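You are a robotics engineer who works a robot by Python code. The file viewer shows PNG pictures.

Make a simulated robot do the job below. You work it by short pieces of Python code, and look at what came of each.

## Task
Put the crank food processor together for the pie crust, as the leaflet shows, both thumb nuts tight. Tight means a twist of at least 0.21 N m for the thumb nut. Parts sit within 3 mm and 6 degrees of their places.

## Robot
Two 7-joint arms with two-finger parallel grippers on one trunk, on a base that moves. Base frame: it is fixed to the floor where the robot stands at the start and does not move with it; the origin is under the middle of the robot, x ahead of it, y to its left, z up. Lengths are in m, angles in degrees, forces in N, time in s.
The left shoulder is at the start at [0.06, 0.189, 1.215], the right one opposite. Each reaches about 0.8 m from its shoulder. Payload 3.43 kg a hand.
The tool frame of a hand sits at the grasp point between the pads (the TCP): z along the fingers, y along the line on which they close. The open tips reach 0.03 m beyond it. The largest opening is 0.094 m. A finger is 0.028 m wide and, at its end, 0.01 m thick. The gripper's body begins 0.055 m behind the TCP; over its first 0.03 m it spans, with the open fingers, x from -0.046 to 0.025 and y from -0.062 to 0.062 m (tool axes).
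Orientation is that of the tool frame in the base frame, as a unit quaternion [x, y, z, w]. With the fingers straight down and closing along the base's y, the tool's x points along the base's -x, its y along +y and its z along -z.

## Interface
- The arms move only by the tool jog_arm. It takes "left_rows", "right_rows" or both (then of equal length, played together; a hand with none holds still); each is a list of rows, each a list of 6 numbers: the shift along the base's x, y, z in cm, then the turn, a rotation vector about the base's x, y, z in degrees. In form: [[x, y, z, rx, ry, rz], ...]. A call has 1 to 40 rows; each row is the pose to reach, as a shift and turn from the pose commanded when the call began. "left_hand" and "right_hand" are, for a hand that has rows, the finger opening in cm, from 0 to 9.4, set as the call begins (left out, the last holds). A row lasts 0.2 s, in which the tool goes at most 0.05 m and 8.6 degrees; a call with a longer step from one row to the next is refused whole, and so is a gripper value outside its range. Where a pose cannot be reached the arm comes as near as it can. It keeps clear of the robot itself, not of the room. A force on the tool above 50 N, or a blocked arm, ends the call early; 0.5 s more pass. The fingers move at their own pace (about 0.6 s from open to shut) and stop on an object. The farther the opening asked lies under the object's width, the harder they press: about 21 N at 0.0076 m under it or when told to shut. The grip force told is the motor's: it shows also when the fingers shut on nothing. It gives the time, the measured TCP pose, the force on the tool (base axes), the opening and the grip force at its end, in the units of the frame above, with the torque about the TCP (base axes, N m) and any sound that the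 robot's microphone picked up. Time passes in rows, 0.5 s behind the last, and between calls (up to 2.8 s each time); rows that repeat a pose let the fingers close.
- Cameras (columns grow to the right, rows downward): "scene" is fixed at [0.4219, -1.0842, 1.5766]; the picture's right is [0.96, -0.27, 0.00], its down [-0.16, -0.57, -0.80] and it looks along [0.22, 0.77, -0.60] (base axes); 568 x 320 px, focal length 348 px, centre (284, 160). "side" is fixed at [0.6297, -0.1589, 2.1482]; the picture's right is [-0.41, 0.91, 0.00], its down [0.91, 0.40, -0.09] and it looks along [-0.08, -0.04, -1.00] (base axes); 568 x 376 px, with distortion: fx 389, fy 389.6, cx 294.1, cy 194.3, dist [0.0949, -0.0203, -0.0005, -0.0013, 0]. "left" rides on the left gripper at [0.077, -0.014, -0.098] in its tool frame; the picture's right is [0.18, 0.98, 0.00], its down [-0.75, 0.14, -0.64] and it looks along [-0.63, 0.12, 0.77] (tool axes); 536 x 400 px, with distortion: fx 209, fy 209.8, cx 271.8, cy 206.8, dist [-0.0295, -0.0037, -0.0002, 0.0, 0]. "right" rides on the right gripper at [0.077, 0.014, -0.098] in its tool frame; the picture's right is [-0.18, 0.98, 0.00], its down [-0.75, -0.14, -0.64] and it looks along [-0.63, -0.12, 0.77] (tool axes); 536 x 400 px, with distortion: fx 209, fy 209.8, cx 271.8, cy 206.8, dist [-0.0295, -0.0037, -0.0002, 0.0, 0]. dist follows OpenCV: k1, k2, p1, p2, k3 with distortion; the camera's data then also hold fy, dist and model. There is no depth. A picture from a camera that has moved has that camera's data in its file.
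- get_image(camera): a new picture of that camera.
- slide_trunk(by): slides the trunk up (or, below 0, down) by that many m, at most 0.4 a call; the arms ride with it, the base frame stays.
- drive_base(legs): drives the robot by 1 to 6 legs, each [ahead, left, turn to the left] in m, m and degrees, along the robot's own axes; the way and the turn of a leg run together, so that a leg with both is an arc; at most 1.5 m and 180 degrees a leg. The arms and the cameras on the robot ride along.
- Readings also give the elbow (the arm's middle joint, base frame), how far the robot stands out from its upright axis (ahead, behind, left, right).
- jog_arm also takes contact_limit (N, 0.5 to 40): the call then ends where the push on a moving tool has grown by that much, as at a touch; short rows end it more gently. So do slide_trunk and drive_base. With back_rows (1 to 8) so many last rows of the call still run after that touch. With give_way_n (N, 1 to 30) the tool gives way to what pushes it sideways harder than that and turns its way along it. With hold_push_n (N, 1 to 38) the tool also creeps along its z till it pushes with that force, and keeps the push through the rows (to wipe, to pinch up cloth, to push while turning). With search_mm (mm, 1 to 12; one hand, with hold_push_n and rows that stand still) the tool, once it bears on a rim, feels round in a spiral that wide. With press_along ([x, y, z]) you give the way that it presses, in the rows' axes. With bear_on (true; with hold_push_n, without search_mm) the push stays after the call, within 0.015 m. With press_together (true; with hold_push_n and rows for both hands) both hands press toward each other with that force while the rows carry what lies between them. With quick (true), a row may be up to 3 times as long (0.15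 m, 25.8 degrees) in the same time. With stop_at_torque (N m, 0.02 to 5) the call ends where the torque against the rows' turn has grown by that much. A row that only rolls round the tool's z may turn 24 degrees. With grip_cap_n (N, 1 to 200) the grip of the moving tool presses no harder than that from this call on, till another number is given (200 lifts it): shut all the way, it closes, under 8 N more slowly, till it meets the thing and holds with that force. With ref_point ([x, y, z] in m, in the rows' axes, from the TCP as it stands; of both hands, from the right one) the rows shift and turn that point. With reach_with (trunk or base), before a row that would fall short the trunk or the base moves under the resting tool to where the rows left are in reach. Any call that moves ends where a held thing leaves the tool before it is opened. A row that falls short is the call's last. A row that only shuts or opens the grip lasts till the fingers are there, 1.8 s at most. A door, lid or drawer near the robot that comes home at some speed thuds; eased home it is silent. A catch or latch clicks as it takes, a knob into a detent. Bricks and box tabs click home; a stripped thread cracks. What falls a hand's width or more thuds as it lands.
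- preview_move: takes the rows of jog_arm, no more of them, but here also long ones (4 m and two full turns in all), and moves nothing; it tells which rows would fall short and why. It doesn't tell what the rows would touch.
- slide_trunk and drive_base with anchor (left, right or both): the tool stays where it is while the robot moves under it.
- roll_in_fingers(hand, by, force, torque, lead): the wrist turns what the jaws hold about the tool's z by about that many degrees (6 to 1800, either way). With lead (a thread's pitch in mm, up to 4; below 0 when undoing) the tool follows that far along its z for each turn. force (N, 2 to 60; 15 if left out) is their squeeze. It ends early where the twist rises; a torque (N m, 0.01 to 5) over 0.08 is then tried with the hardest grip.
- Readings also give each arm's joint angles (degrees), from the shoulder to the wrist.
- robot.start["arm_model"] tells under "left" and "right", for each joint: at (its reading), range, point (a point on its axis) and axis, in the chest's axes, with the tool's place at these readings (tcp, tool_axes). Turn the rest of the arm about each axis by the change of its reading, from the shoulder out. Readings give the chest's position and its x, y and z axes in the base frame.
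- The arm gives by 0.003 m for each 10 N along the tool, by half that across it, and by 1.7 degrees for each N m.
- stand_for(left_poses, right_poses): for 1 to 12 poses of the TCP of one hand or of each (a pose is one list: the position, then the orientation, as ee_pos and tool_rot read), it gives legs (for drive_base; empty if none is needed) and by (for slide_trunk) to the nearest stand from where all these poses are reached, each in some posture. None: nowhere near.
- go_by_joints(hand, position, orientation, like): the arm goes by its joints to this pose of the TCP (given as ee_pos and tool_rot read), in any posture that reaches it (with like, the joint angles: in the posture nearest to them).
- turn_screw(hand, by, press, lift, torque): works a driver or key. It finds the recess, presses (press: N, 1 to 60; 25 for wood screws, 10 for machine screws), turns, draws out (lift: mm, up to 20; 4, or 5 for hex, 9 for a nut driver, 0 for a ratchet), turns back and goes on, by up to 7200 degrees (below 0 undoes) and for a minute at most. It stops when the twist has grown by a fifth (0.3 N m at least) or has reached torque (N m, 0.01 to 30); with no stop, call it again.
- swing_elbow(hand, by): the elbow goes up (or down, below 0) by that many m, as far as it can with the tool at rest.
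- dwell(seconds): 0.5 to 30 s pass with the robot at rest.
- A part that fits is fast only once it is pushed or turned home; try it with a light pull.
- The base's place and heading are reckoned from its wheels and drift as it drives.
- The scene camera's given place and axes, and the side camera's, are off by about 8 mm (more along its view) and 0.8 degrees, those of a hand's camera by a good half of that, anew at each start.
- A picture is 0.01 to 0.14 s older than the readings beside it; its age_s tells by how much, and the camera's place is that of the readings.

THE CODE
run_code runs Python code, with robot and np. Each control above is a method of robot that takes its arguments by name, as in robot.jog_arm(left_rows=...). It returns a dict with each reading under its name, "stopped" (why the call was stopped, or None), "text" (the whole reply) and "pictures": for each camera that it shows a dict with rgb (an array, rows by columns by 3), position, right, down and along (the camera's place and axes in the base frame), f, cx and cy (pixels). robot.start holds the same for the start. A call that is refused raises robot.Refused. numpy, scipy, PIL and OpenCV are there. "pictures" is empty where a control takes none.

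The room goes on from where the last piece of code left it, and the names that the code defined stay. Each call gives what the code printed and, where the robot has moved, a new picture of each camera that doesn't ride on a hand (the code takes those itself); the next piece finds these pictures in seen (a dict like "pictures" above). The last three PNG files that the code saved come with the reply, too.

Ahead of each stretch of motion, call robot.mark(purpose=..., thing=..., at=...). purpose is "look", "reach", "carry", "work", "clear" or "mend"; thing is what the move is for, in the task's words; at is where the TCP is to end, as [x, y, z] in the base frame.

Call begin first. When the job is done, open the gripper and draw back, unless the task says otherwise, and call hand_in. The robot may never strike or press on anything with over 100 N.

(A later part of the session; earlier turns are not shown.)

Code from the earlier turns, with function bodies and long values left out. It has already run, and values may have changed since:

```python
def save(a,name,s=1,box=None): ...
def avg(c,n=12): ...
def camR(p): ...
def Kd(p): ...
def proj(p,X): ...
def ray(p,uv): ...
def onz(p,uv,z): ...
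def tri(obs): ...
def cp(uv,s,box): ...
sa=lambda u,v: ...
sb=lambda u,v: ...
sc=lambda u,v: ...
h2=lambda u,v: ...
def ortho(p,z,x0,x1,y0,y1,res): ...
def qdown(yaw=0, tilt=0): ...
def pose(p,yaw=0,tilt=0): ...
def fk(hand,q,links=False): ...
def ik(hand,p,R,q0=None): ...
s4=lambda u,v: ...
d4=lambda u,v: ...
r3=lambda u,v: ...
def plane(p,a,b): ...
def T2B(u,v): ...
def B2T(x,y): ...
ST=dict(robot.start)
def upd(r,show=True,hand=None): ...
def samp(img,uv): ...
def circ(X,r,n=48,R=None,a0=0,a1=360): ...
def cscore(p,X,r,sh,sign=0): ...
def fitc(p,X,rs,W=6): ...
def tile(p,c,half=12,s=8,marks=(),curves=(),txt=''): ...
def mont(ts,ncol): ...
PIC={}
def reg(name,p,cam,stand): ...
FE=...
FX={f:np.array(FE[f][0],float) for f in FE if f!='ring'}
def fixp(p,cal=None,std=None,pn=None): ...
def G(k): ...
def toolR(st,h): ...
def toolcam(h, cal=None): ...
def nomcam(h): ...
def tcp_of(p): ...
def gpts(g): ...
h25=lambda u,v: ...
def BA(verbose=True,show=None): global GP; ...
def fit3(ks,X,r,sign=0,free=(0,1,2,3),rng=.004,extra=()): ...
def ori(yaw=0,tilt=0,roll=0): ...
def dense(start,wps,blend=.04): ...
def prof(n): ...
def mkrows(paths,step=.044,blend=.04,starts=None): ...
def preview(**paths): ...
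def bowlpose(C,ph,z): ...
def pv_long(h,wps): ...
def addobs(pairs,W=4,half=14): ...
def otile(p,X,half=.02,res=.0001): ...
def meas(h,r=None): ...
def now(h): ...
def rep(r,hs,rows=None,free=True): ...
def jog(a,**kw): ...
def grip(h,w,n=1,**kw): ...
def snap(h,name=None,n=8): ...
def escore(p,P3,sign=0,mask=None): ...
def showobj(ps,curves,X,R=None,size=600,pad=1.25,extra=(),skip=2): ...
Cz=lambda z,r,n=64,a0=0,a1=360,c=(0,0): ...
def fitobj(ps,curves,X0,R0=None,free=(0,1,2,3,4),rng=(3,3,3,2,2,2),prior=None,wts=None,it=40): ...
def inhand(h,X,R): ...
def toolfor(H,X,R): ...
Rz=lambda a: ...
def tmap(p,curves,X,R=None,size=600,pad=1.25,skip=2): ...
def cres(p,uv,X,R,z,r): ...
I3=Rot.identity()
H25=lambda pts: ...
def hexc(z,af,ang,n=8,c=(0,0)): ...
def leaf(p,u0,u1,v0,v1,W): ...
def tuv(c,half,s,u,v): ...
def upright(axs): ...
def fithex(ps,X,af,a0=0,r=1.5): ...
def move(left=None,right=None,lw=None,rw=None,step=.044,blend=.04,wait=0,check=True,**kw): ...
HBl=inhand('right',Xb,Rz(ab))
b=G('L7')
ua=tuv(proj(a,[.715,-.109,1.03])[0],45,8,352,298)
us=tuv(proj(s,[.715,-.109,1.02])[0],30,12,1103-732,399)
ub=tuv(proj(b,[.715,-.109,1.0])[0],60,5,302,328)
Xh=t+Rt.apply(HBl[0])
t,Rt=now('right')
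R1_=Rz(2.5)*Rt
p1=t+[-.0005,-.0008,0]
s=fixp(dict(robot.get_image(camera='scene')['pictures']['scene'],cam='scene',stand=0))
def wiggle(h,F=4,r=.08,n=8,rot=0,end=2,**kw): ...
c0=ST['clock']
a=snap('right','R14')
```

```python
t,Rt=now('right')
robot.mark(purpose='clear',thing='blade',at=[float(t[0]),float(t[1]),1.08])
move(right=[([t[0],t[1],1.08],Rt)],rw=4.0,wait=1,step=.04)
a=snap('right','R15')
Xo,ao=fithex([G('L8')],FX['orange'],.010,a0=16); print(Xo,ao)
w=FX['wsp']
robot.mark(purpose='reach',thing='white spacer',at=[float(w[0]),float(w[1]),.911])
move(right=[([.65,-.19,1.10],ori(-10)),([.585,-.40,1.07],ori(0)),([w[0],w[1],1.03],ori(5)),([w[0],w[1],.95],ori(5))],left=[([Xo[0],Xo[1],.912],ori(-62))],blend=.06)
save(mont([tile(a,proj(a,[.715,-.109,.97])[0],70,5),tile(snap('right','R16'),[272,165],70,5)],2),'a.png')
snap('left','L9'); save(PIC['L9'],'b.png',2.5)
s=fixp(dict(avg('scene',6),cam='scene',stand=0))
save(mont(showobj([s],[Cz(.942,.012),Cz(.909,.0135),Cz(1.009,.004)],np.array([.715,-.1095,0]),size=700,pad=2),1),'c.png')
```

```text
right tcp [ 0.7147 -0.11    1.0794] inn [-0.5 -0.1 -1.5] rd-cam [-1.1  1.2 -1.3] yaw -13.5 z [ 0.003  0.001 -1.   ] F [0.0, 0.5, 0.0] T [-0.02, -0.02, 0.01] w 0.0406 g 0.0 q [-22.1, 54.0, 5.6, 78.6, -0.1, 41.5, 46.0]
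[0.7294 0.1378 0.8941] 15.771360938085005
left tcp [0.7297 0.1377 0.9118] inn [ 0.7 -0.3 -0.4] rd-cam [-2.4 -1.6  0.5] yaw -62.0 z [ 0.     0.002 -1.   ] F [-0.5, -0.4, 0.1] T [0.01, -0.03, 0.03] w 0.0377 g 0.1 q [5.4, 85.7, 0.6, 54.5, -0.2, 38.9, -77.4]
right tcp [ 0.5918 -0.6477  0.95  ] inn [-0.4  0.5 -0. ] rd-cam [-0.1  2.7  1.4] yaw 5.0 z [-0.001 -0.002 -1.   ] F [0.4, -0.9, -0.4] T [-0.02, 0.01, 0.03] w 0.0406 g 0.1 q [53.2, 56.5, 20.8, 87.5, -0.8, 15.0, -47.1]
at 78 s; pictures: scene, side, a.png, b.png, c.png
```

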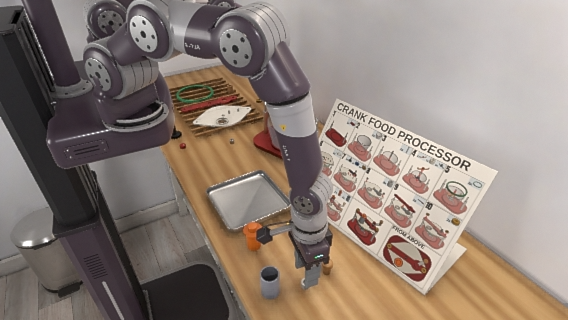

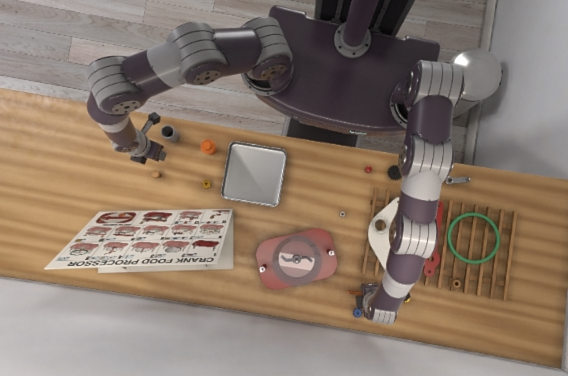

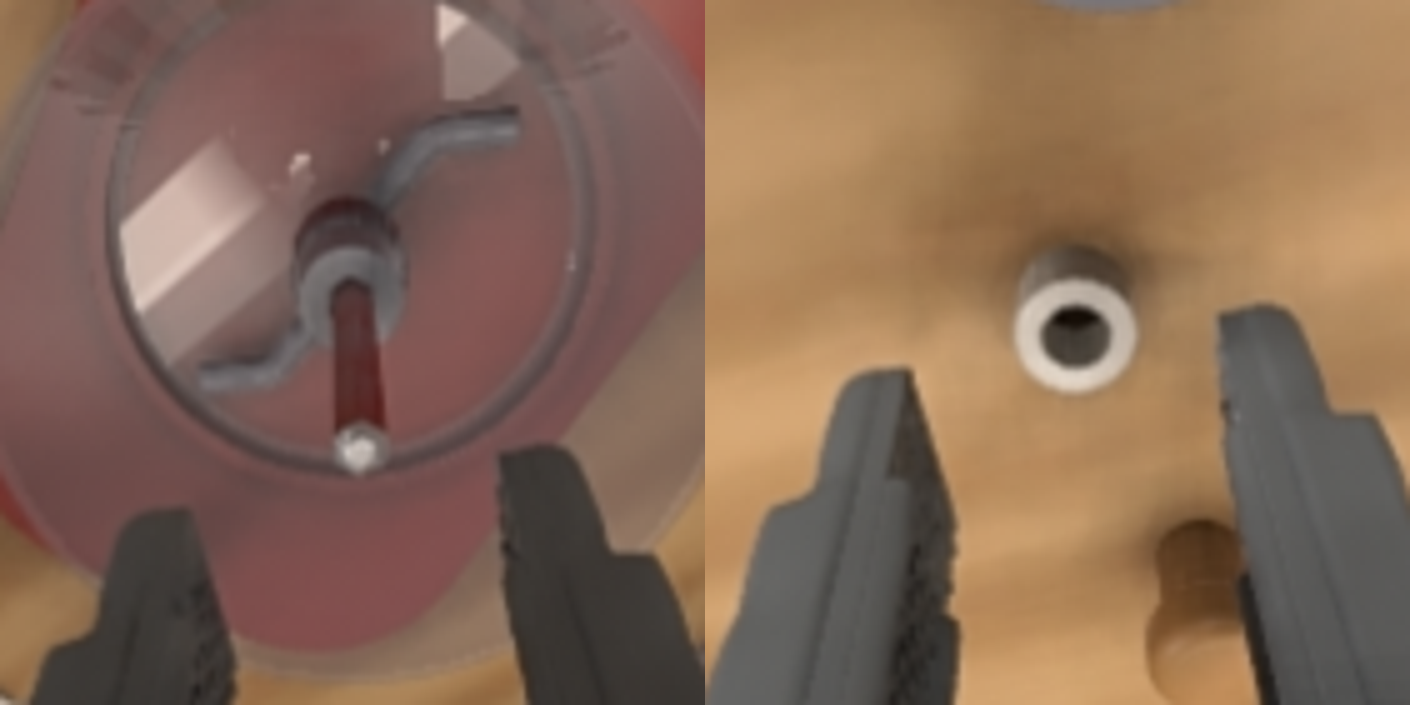

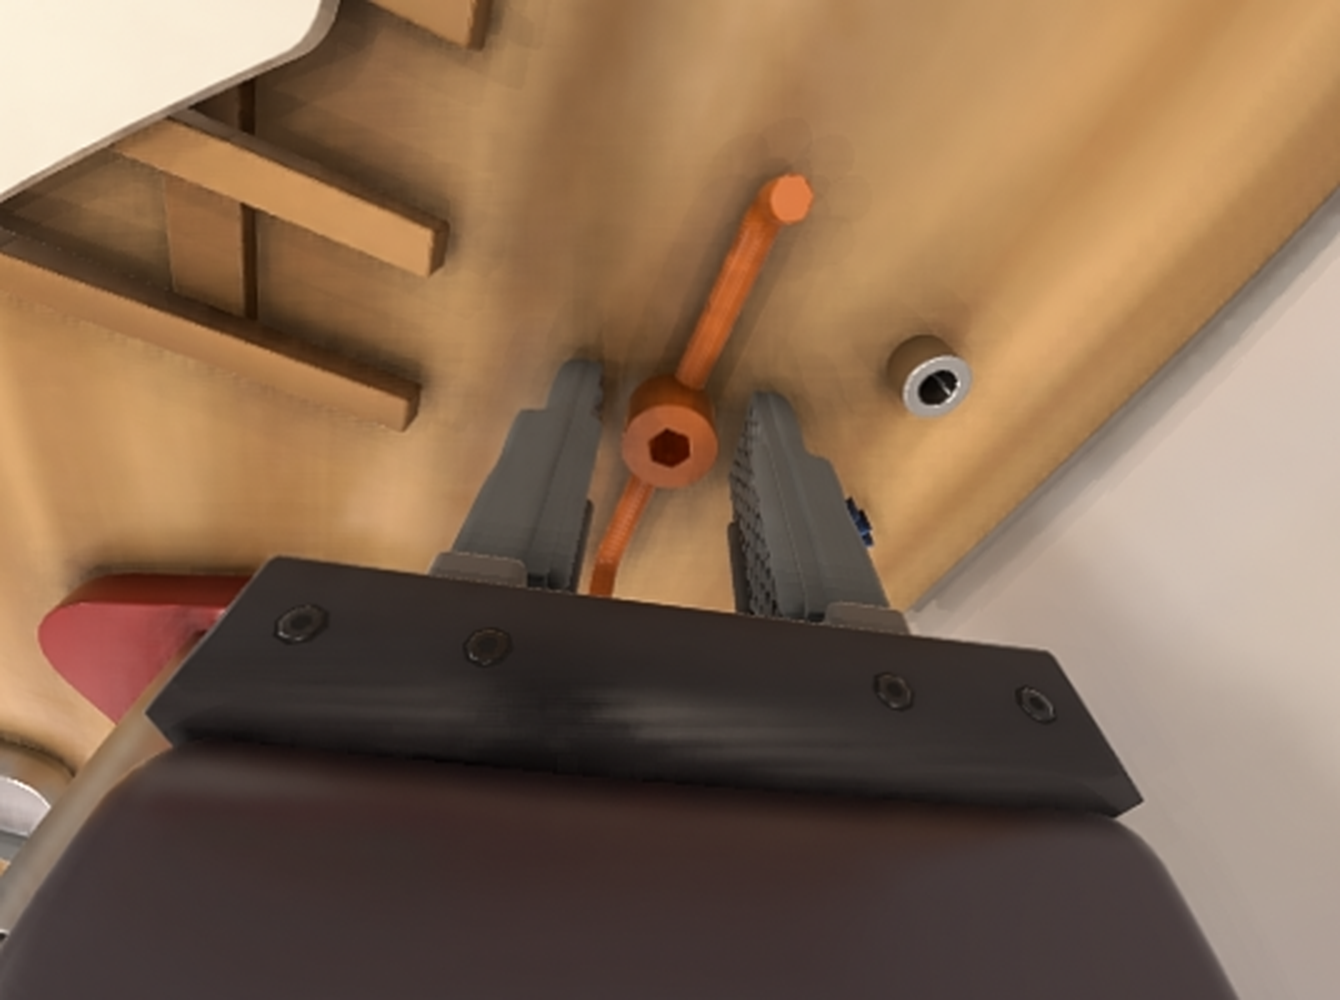

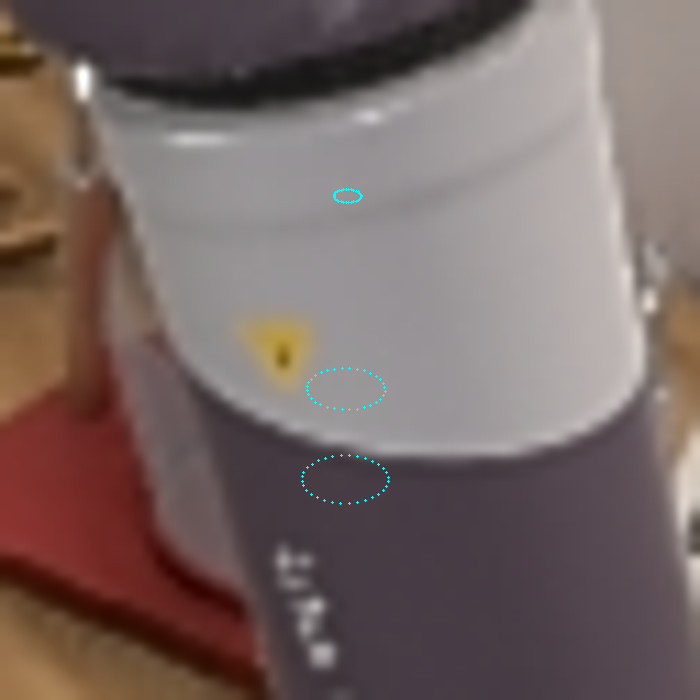

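```python
def loc(p,X,rs,z=None,W=5):
    X=np.array(X,float); 
    if z is not None: X[2]=z
    for i in range(2):
        uv,s=fitc(p,X,rs,W if i==0 else 1.5); X=onz(p,uv,X[2])
    return X
def fixedcam(c): return fixp(dict(avg(c,6),cam=c,stand=0))
FE['wsp']=(0,[(.0102,1),(.0057,-1)])
w=loc(G('R16'),FX['wsp'],FE['wsp'][1]); print(w)
move(right=[([w[0],w[1],.911],ori(5))],step=.025)
jog({'left_rows':[[0]*6],'right_rows':[[0]*6],'left_hand':0,'right_hand':0})
a=snap('right','R17'); w2=loc(a,w,FE['wsp'][1]); print(w2); HW=inhand('right',w2,I3)
b=snap('left','L10'); Xo,ao=fithex([b],np.r_[Xo[:2],.8941],.010,a0=16); print(Xo,ao); HO=inhand('left',Xo,Rz(ao))
p=G('R15'); u=tuv(proj(p,[.715,-.109,.97])[0],70,5,360,450); STOP=onz(p,u,1.008); print('shaft top',STOP)
robot.mark(purpose='carry',thing='white spacer',at=[.715,-.109,.975])
t,Rt=now('right')
move(right=[([t[0],t[1],1.0],Rt),([.585,-.40,1.07],ori(0)),([.655,-.18,1.10],ori(-10)),toolfor(HW,[STOP[0],STOP[1],1.06],Rz(-18))],blend=.06)
a=snap('right','R18'); s=fixedcam('scene')
save(mont([tile(a,proj(a,[.715,-.109,1.03])[0],45,8),tile(s,proj(s,[.715,-.109,.99])[0],30,12)],2),'b.png')
save(mont(showobj([G('R17')],[Cz(0,.0102),Cz(0,.0057)],w2,size=500,pad=2)+showobj([b],hexc(0,.01,0)+[Cz(0,.012)],Xo,Rz(ao),size=500,pad=2),2),'a.png')
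```

```text
[ 0.5932 -0.6474  0.8906]
right tcp [ 0.5934 -0.6476  0.9102] inn [ 0.4 -0.4 -2.1] rd-cam [0.3 1.9 0.8] yaw 5.0 z [-0.002 -0.001 -1.   ] F [0.3, 1.1, -0.1] T [0.0, -0.03, 0.01] w 0.0406 g 0.3 q [53.0, 63.4, 20.9, 81.9, -0.7, 13.7, -47.0]
left tcp [0.7298 0.1375 0.9118] inn [ 0.3 -0.3 -0.1] rd-cam [-2.3 -1.7  0.5] yaw -62.0 z [-0.     0.003 -1.   ] F [0.05, 0.17, 0.06] T [0.0, 0.0, 0.0] w 0.0224 g 21.1 q [5.3, 85.6, 0.7, 54.6, -0.3, 39.0, -77.3]
right tcp [ 0.5935 -0.6479  0.9096] inn [ 0.3 -0.7 -1.3] rd-cam [0.3 1.8 0.8] yaw 5.0 z [-0.003 -0.001 -1.   ] F [-0.1, 0.3, 0.49] T [0.05, -0.01, 0.0] w 0.0178 g 21.2 q [53.1, 63.6, 20.9, 81.8, -0.7, 13.8, -47.1]
[ 0.5923 -0.6471  0.8906]
[0.7296 0.1376 0.8941] 16.88178739414045
shaft top [ 0.7178 -0.1095  1.008 ]
right tcp [ 0.7191 -0.11    1.0789] inn [ 0.9  1.4 -0.3] rd-cam [0.6 1.  1.9] yaw -13.0 z [-0.004 -0.002 -1.   ] F [-0.3, -0.1, -0.5] T [0.05, 0.02, -0.02] w 0.0178 g 20.9 q [-21.9, 53.9, 9.6, 73.4, 0.0, 43.2, 45.3]
at 84 s; pictures: scene, side, b.png, a.png
```

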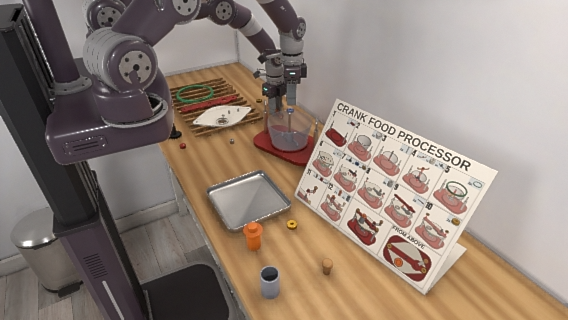

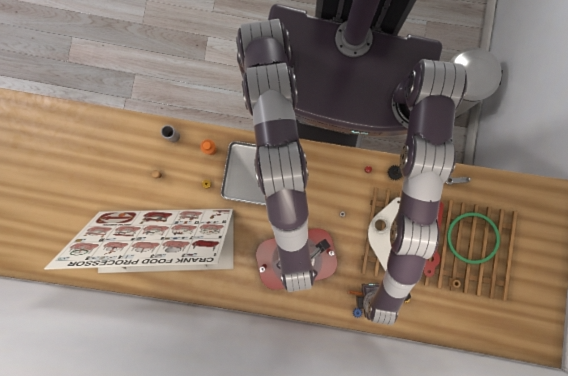

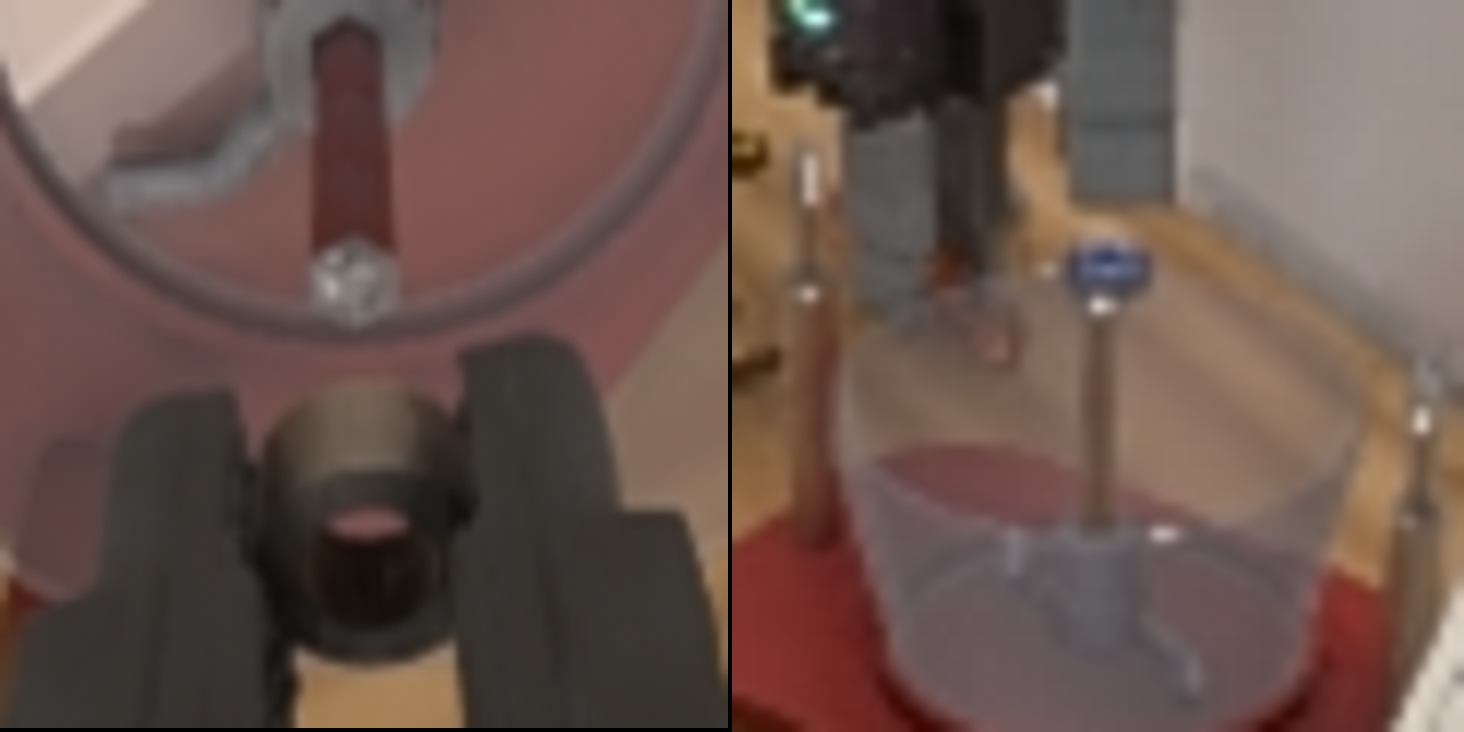

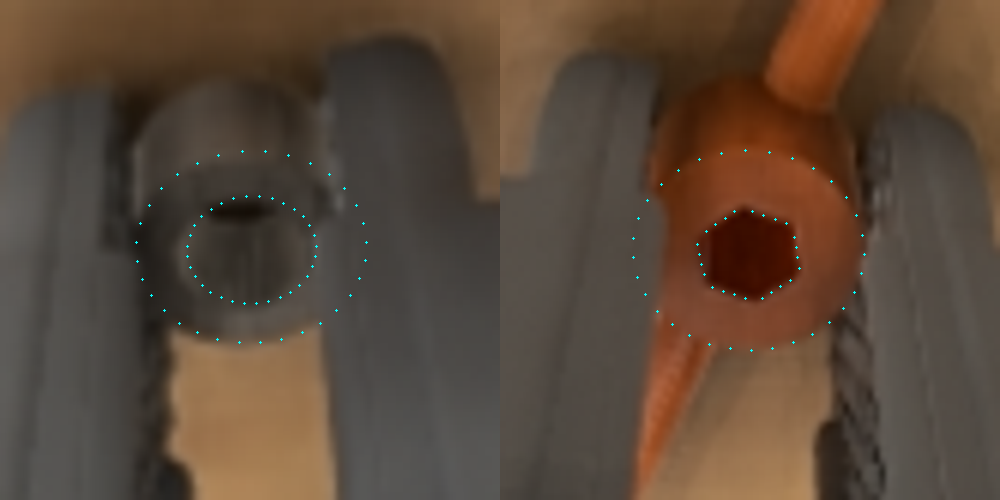

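```python
t,Rt=now('right'); c=proj(a,[.715,-.109,1.03])[0]
hw=onz(a,tuv(c,45,8,369,567),t[2]-.019); st_=onz(a,tuv(c,45,8,354,286),1.008); print(t,hw,st_,onz(a,tuv(c,45,8,348,40),.942))
d=st_-hw; d[2]=0; p1=t+d
move(right=[([p1[0],p1[1],1.047],Rt)],step=.02)
move(right=[([p1[0],p1[1],1.025],Rt),([p1[0]-.0012,p1[1],.968],Rt)],step=.005,contact_limit=5)
a=snap('right','R19'); save(tile(a,[272,180],70,5),'a.png')
```

```text
[ 0.7191 -0.11    1.0789] [ 0.7179 -0.1099  1.0599] [ 0.7169 -0.1103  1.008 ] [ 0.7122 -0.1085  0.942 ]
right tcp [ 0.7182 -0.1103  1.0471] inn [0.3 0.3 0.2] rd-cam [0.2 0.9 1.3] yaw -13.0 z [-0.004 -0.002 -1.   ] F [0.4, 0.5, -0.6] T [-0.01, 0.03, 0.02] w 0.0178 g 20.9 q [-21.9, 57.5, 10.8, 71.7, -0.1, 40.2, 45.3]
right tcp [ 0.7153 -0.1107  0.9699] inn None rd-cam [-0.7  2.3 -0.2] yaw -13.1 z [-0.005 -0.003 -1.   ] F [0.1, 0.4, 0.0] T [0.04, -0.02, 0.0] w 0.0178 g 21.3 q [-21.9, 68.2, 12.1, 64.8, 0.0, 35.1, 45.3]
STOPPED: stopped in row 18 (right hand): the force on the tool changed by as much as was asked; the commanded pose now lies on the row's line, as far along as the tool got
at 89 s; pictures: scene, side, a.png
```

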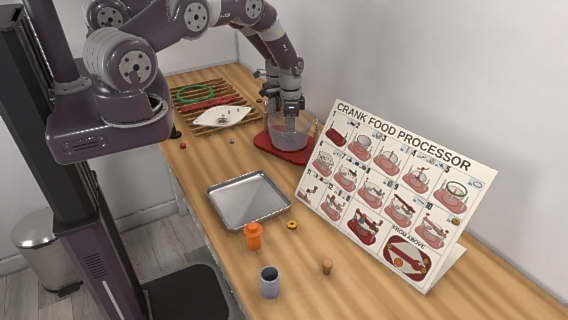

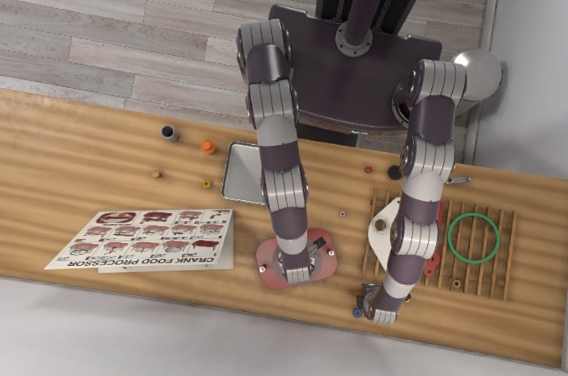

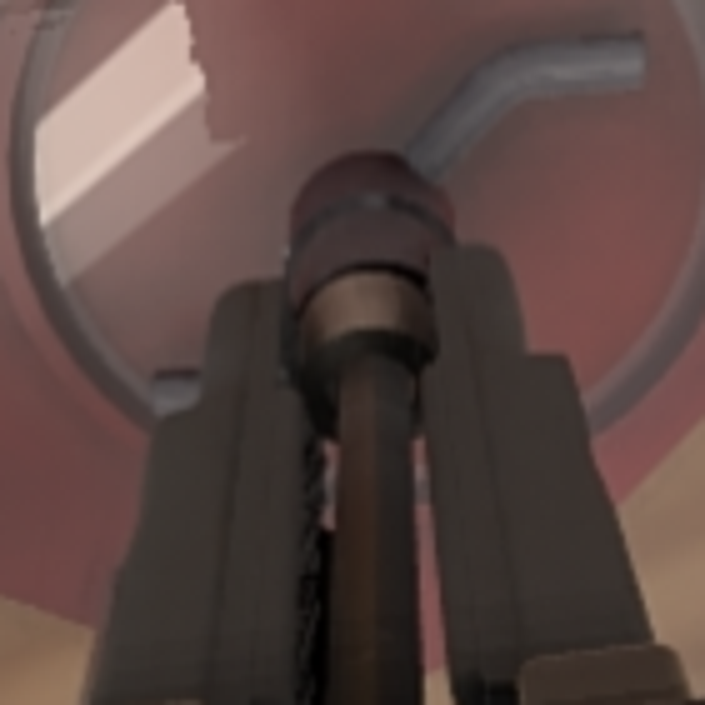

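```python
t,Rt=now('right'); PARK=(np.array([.55,-.29,1.08]),ori(47,30))
robot.mark(purpose='clear',thing='white spacer',at=list(map(float,PARK[0])))
move(right=[([t[0],t[1],1.085],Rt),([.63,-.21,1.10],ori(15,12)),PARK],rw=6.0,wait=1,blend=.03)
robot.mark(purpose='carry',thing='orange paddle',at=[.715,-.109,.985])
t,Rt=now('left')
move(left=[([t[0],t[1],1.03],ori(-55)),([.725,.03,1.09],ori(-15)),toolfor(HO,[.7165,-.11,1.066],Rz(98.5))],blend=.05)
b=snap('left','L11'); a=snap('right','R20'); s=fixedcam('scene')
save(a,'a.png',2.5)
save(mont([tile(b,proj(b,[.715,-.109,1.03])[0],45,8),tile(a,proj(a,[.715,-.109,1.02])[0],30,12)],2),'b.png')
```

```text
right tcp [ 0.5503 -0.2901  1.0801] inn [ 0.8 -0.3  0.2] rd-cam [1.2 1.1 0.9] yaw 47.0 z [ 0.342  0.369 -0.864] F [-0.5, -0.3, 0.1] T [0.03, -0.02, 0.01] w 0.06 g 0.0 q [8.1, -4.9, 68.2, 116.1, -45.7, -30.1, 1.1]
left tcp [ 0.7165 -0.1093  1.0838] inn [-0.3  1.4  0.3] rd-cam [-1.8 -1.2  0.7] yaw 19.7 z [-0.006  0.    -1.   ] F [-0.1, -0.2, -0.2] T [0.01, -0.01, 0.02] w 0.0224 g 21.3 q [-22.7, 56.3, 4.5, 76.1, 0.2, 43.5, 31.9]
at 97 s; pictures: scene, side, a.png, b.png
```

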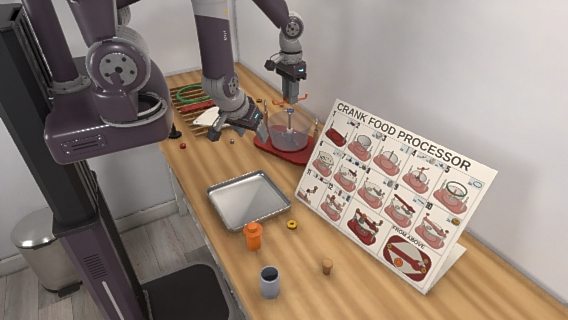

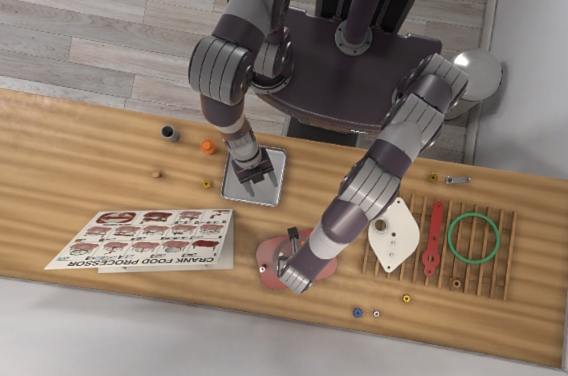

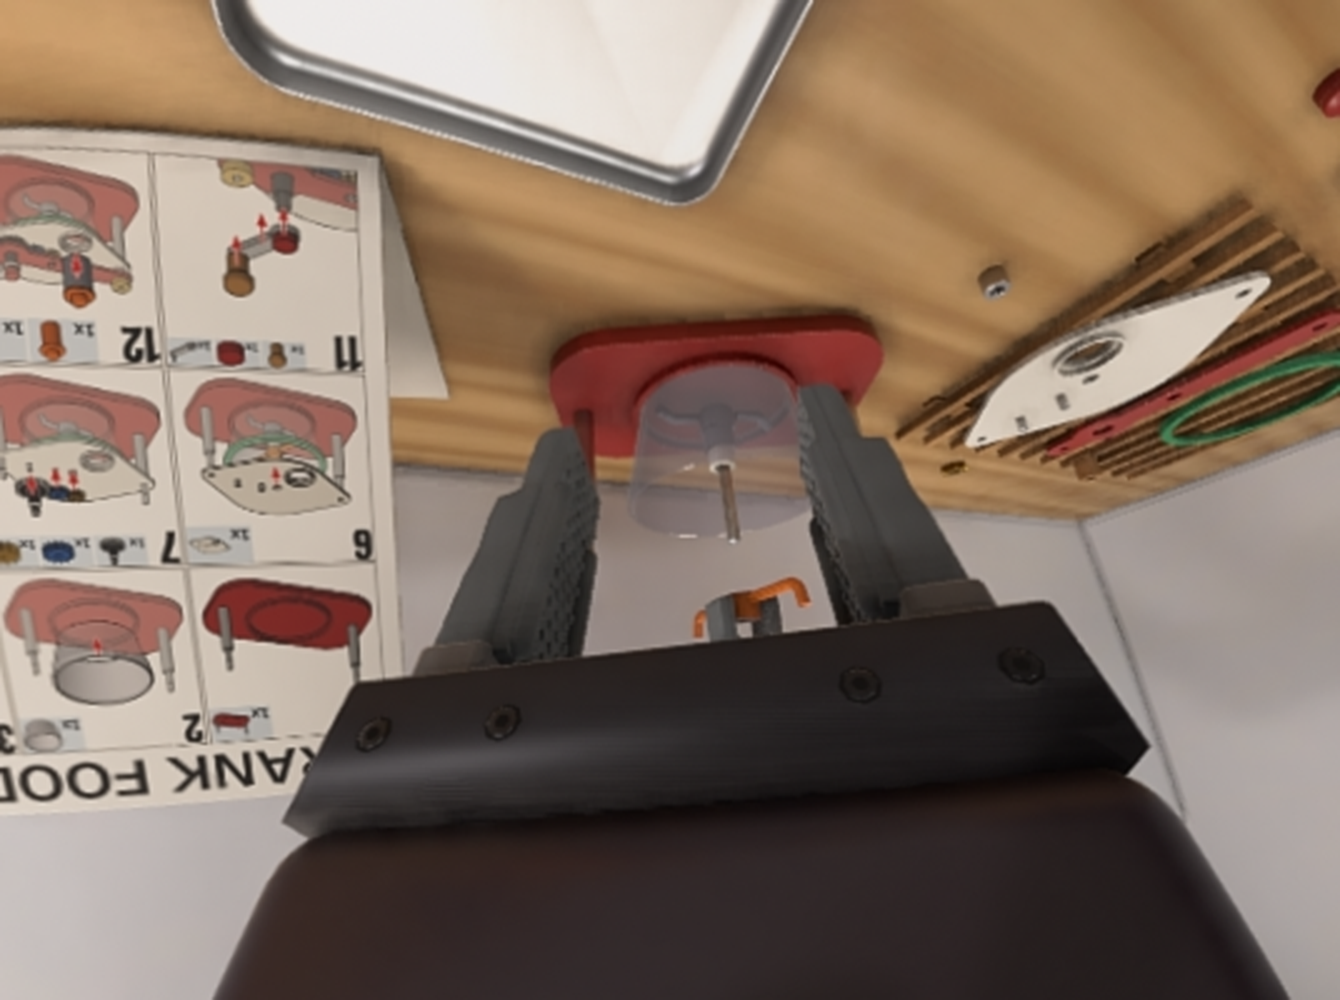

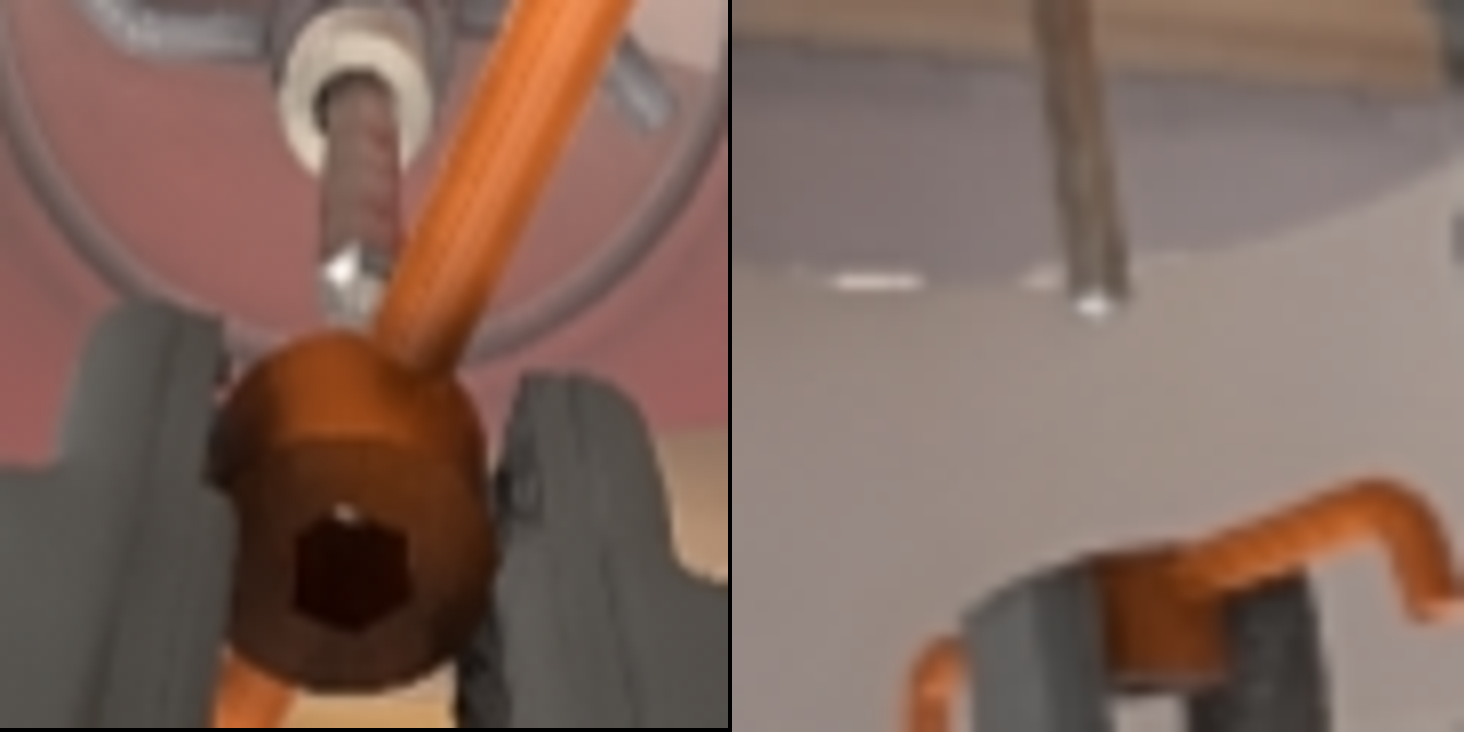

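```python
t,Rt=now('left'); c=proj(b,[.715,-.109,1.03])[0]
Xh=t+Rt.apply(HO[0]); hw=onz(b,tuv(c,45,8,352,570),Xh[2]); st_=onz(b,tuv(c,45,8,360,290),1.008); print(t,Xh,hw,st_)
print(tri([(b,tuv(c,45,8,360,290)),(a,tuv(proj(a,[.715,-.109,1.02])[0],30,12,1097-732,303))]))
d=st_-hw; d[2]=0; p1=t+d
move(left=[([p1[0],p1[1],1.05],Rt)],step=.02)
move(left=[([p1[0],p1[1],1.028],Rt),([p1[0]-.001,p1[1],.978],Rt)],step=.005,contact_limit=5)
b=snap('left','L12'); a=snap('right'); save(mont([tile(b,[272,180],70,5),tile(a,proj(a,[.715,-.109,.96])[0],35,10)],2),'a.png')
save(leaf(G('R20'),0,.42,.36,1,900),'b.png')
```

```text
[ 0.7165 -0.1093  1.0838] [ 0.7163 -0.1094  1.0661] [ 0.716  -0.1091  1.0661] [ 0.7169 -0.1081  1.008 ]
(array([ 0.7158, -0.108 ,  1.0096]), [array([ 0.7, -0.3]), array([-0.3,  0.1])])
left tcp [ 0.7173 -0.1086  1.0502] inn [-0.3 -0.8  0.4] rd-cam [-0.8 -0.6  1.1] yaw 19.7 z [-0.007  0.    -1.   ] F [0.2, -0.6, 0.0] T [-0.01, -0.01, -0.01] w 0.0224 g 21.2 q [-22.6, 60.4, 5.6, 73.8, 0.2, 40.7, 31.8]
left tcp [ 0.7167 -0.1076  0.9863] inn None rd-cam [ 0.2 -0.1 -0.5] yaw 19.7 z [-0.002 -0.001 -1.   ] F [0.5, -0.2, 0.2] T [-0.01, 0.0, -0.01] w 0.0224 g 20.8 q [-22.6, 68.8, 7.1, 68.2, 0.2, 35.9, 31.8]
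STOPPED: stopped in row 16 (left hand): the force on the tool changed by as much as was asked; the commanded pose now lies on the row's line, as far along as the tool got
at 101 s; pictures: scene, side, a.png, b.png
```

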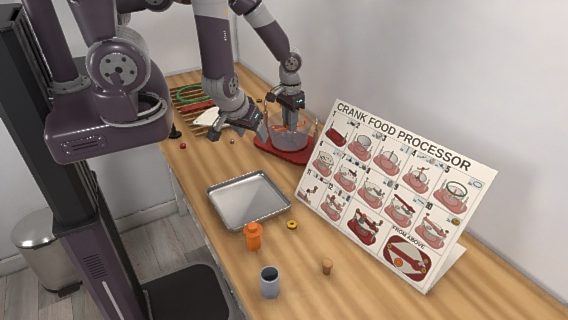

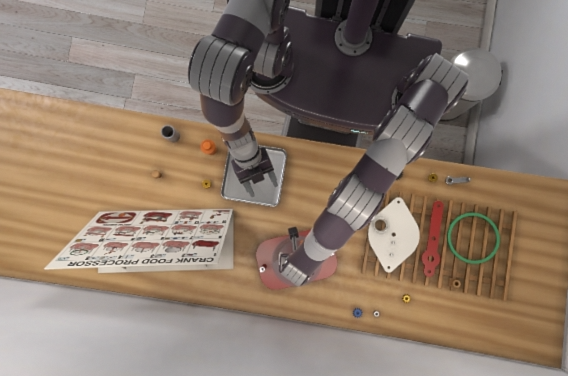

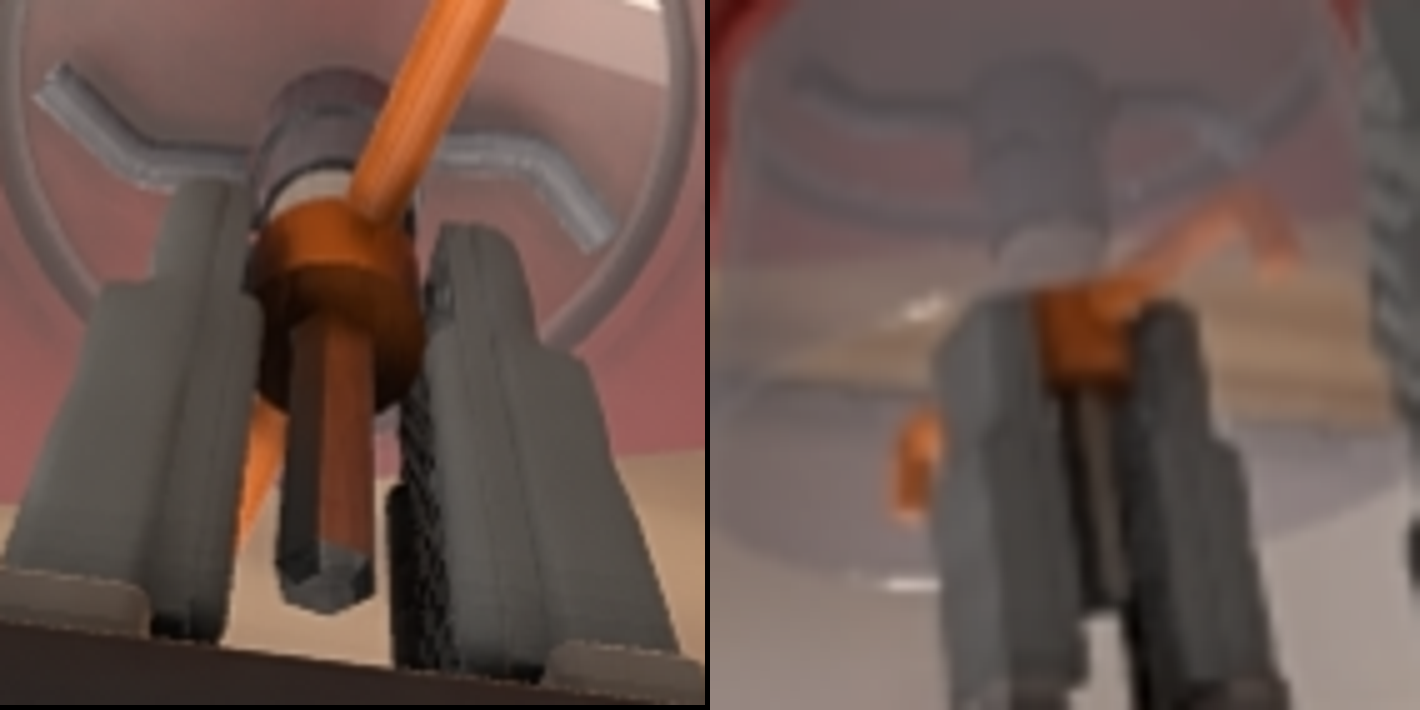

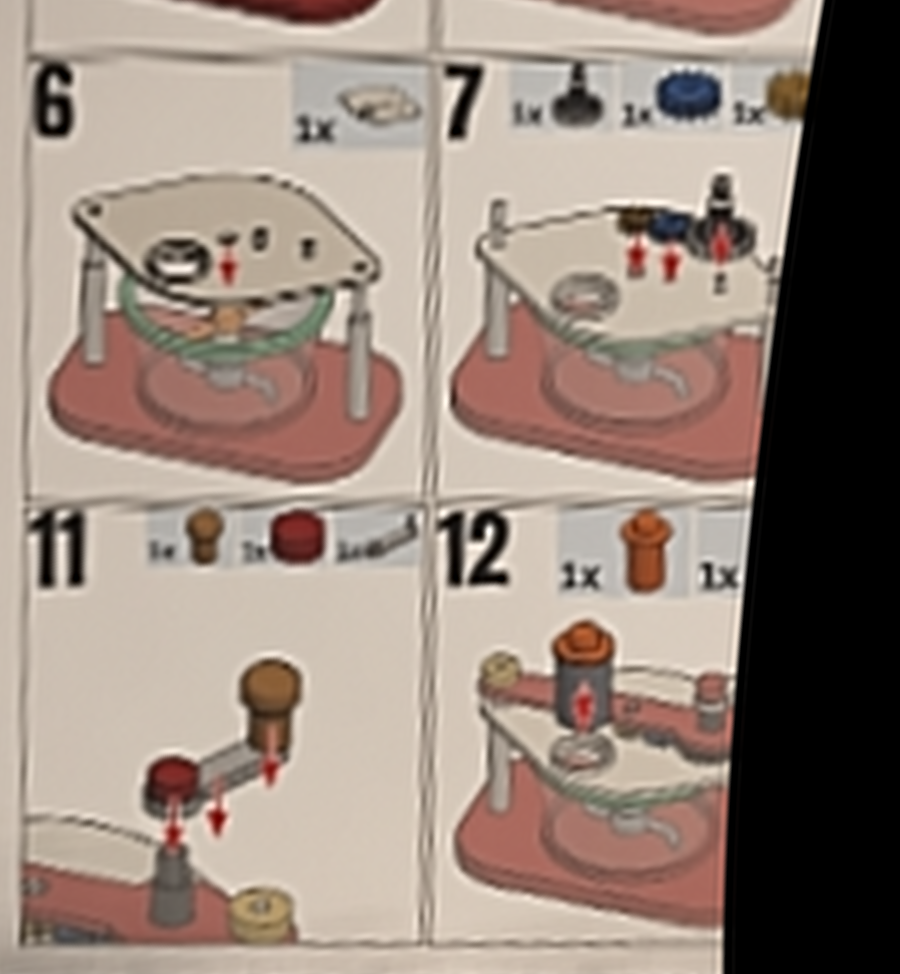

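```python
def edgepts(p,X,r,chan,a0=0,a1=360,n=72,W=4,sign=1):
    # strongest step of a colour channel along the normals of a projected circle
    A=proj(p,circ(X,r,n,None,a0,a1)); B=proj(p,circ(X,r+.001,n,None,a0,a1))-A; tn=np.gradient(A,axis=0); nn=np.c_[tn[:,1],-tn[:,0]]; nn/=np.linalg.norm(nn,axis=1,keepdims=True); nn*=np.sign((nn*B).sum(1))[:,None]
    g=np.arange(-W,W+.01,.1); out=[]; H_,W_=p['rgb'].shape[:2]
    for q,m in zip(A,nn):
        if not(W+2<q[0]<W_-W-2 and W+2<q[1]<H_-W-2): continue
        v=chan(samp(p['rgb'],q+(g[:,None]-.6)*m))-chan(samp(p['rgb'],q+(g[:,None]+.6)*m)); i=np.argmax(sign*v)
        if sign*v[i]>12: out.append(q+g[i]*m)
    return np.array(out)
green=lambda c:c[...,1]-c[...,0]
Xg,_=fitobj([G(k) for k in ['L0','L1','L2','side','L3','L4','L5']],[Cz(0,.0805,96),Cz(0,.0705,96)],[.429,.371,.899],free=(0,1,2),rng=(5,5,5,0,0,0)); print(Xg)
RINGC=[Cz(0,.0805,96),Cz(0,.0705,96),Cz(-.007,.0805,96),Cz(-.007,.0705,96)]
save(mont(showobj([G('L0'),G('R3'),G('R20'),G('scene')],RINGC,Xg,size=700,pad=1.1,skip=3),2),'a.png')
lidp=onz(G('side'),sa(483,570),.902); print(lidp)
save(mont([tile(G(k),proj(G(k),lidp)[0],24,10) for k in ['L0','L2','R2','R3','R20','scene']],3),'b.png')
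```

```text
[0.4307 0.3744 0.8995]
[0.5106 0.0929 0.902 ]
at 101 s; pictures: a.png, b.png
```

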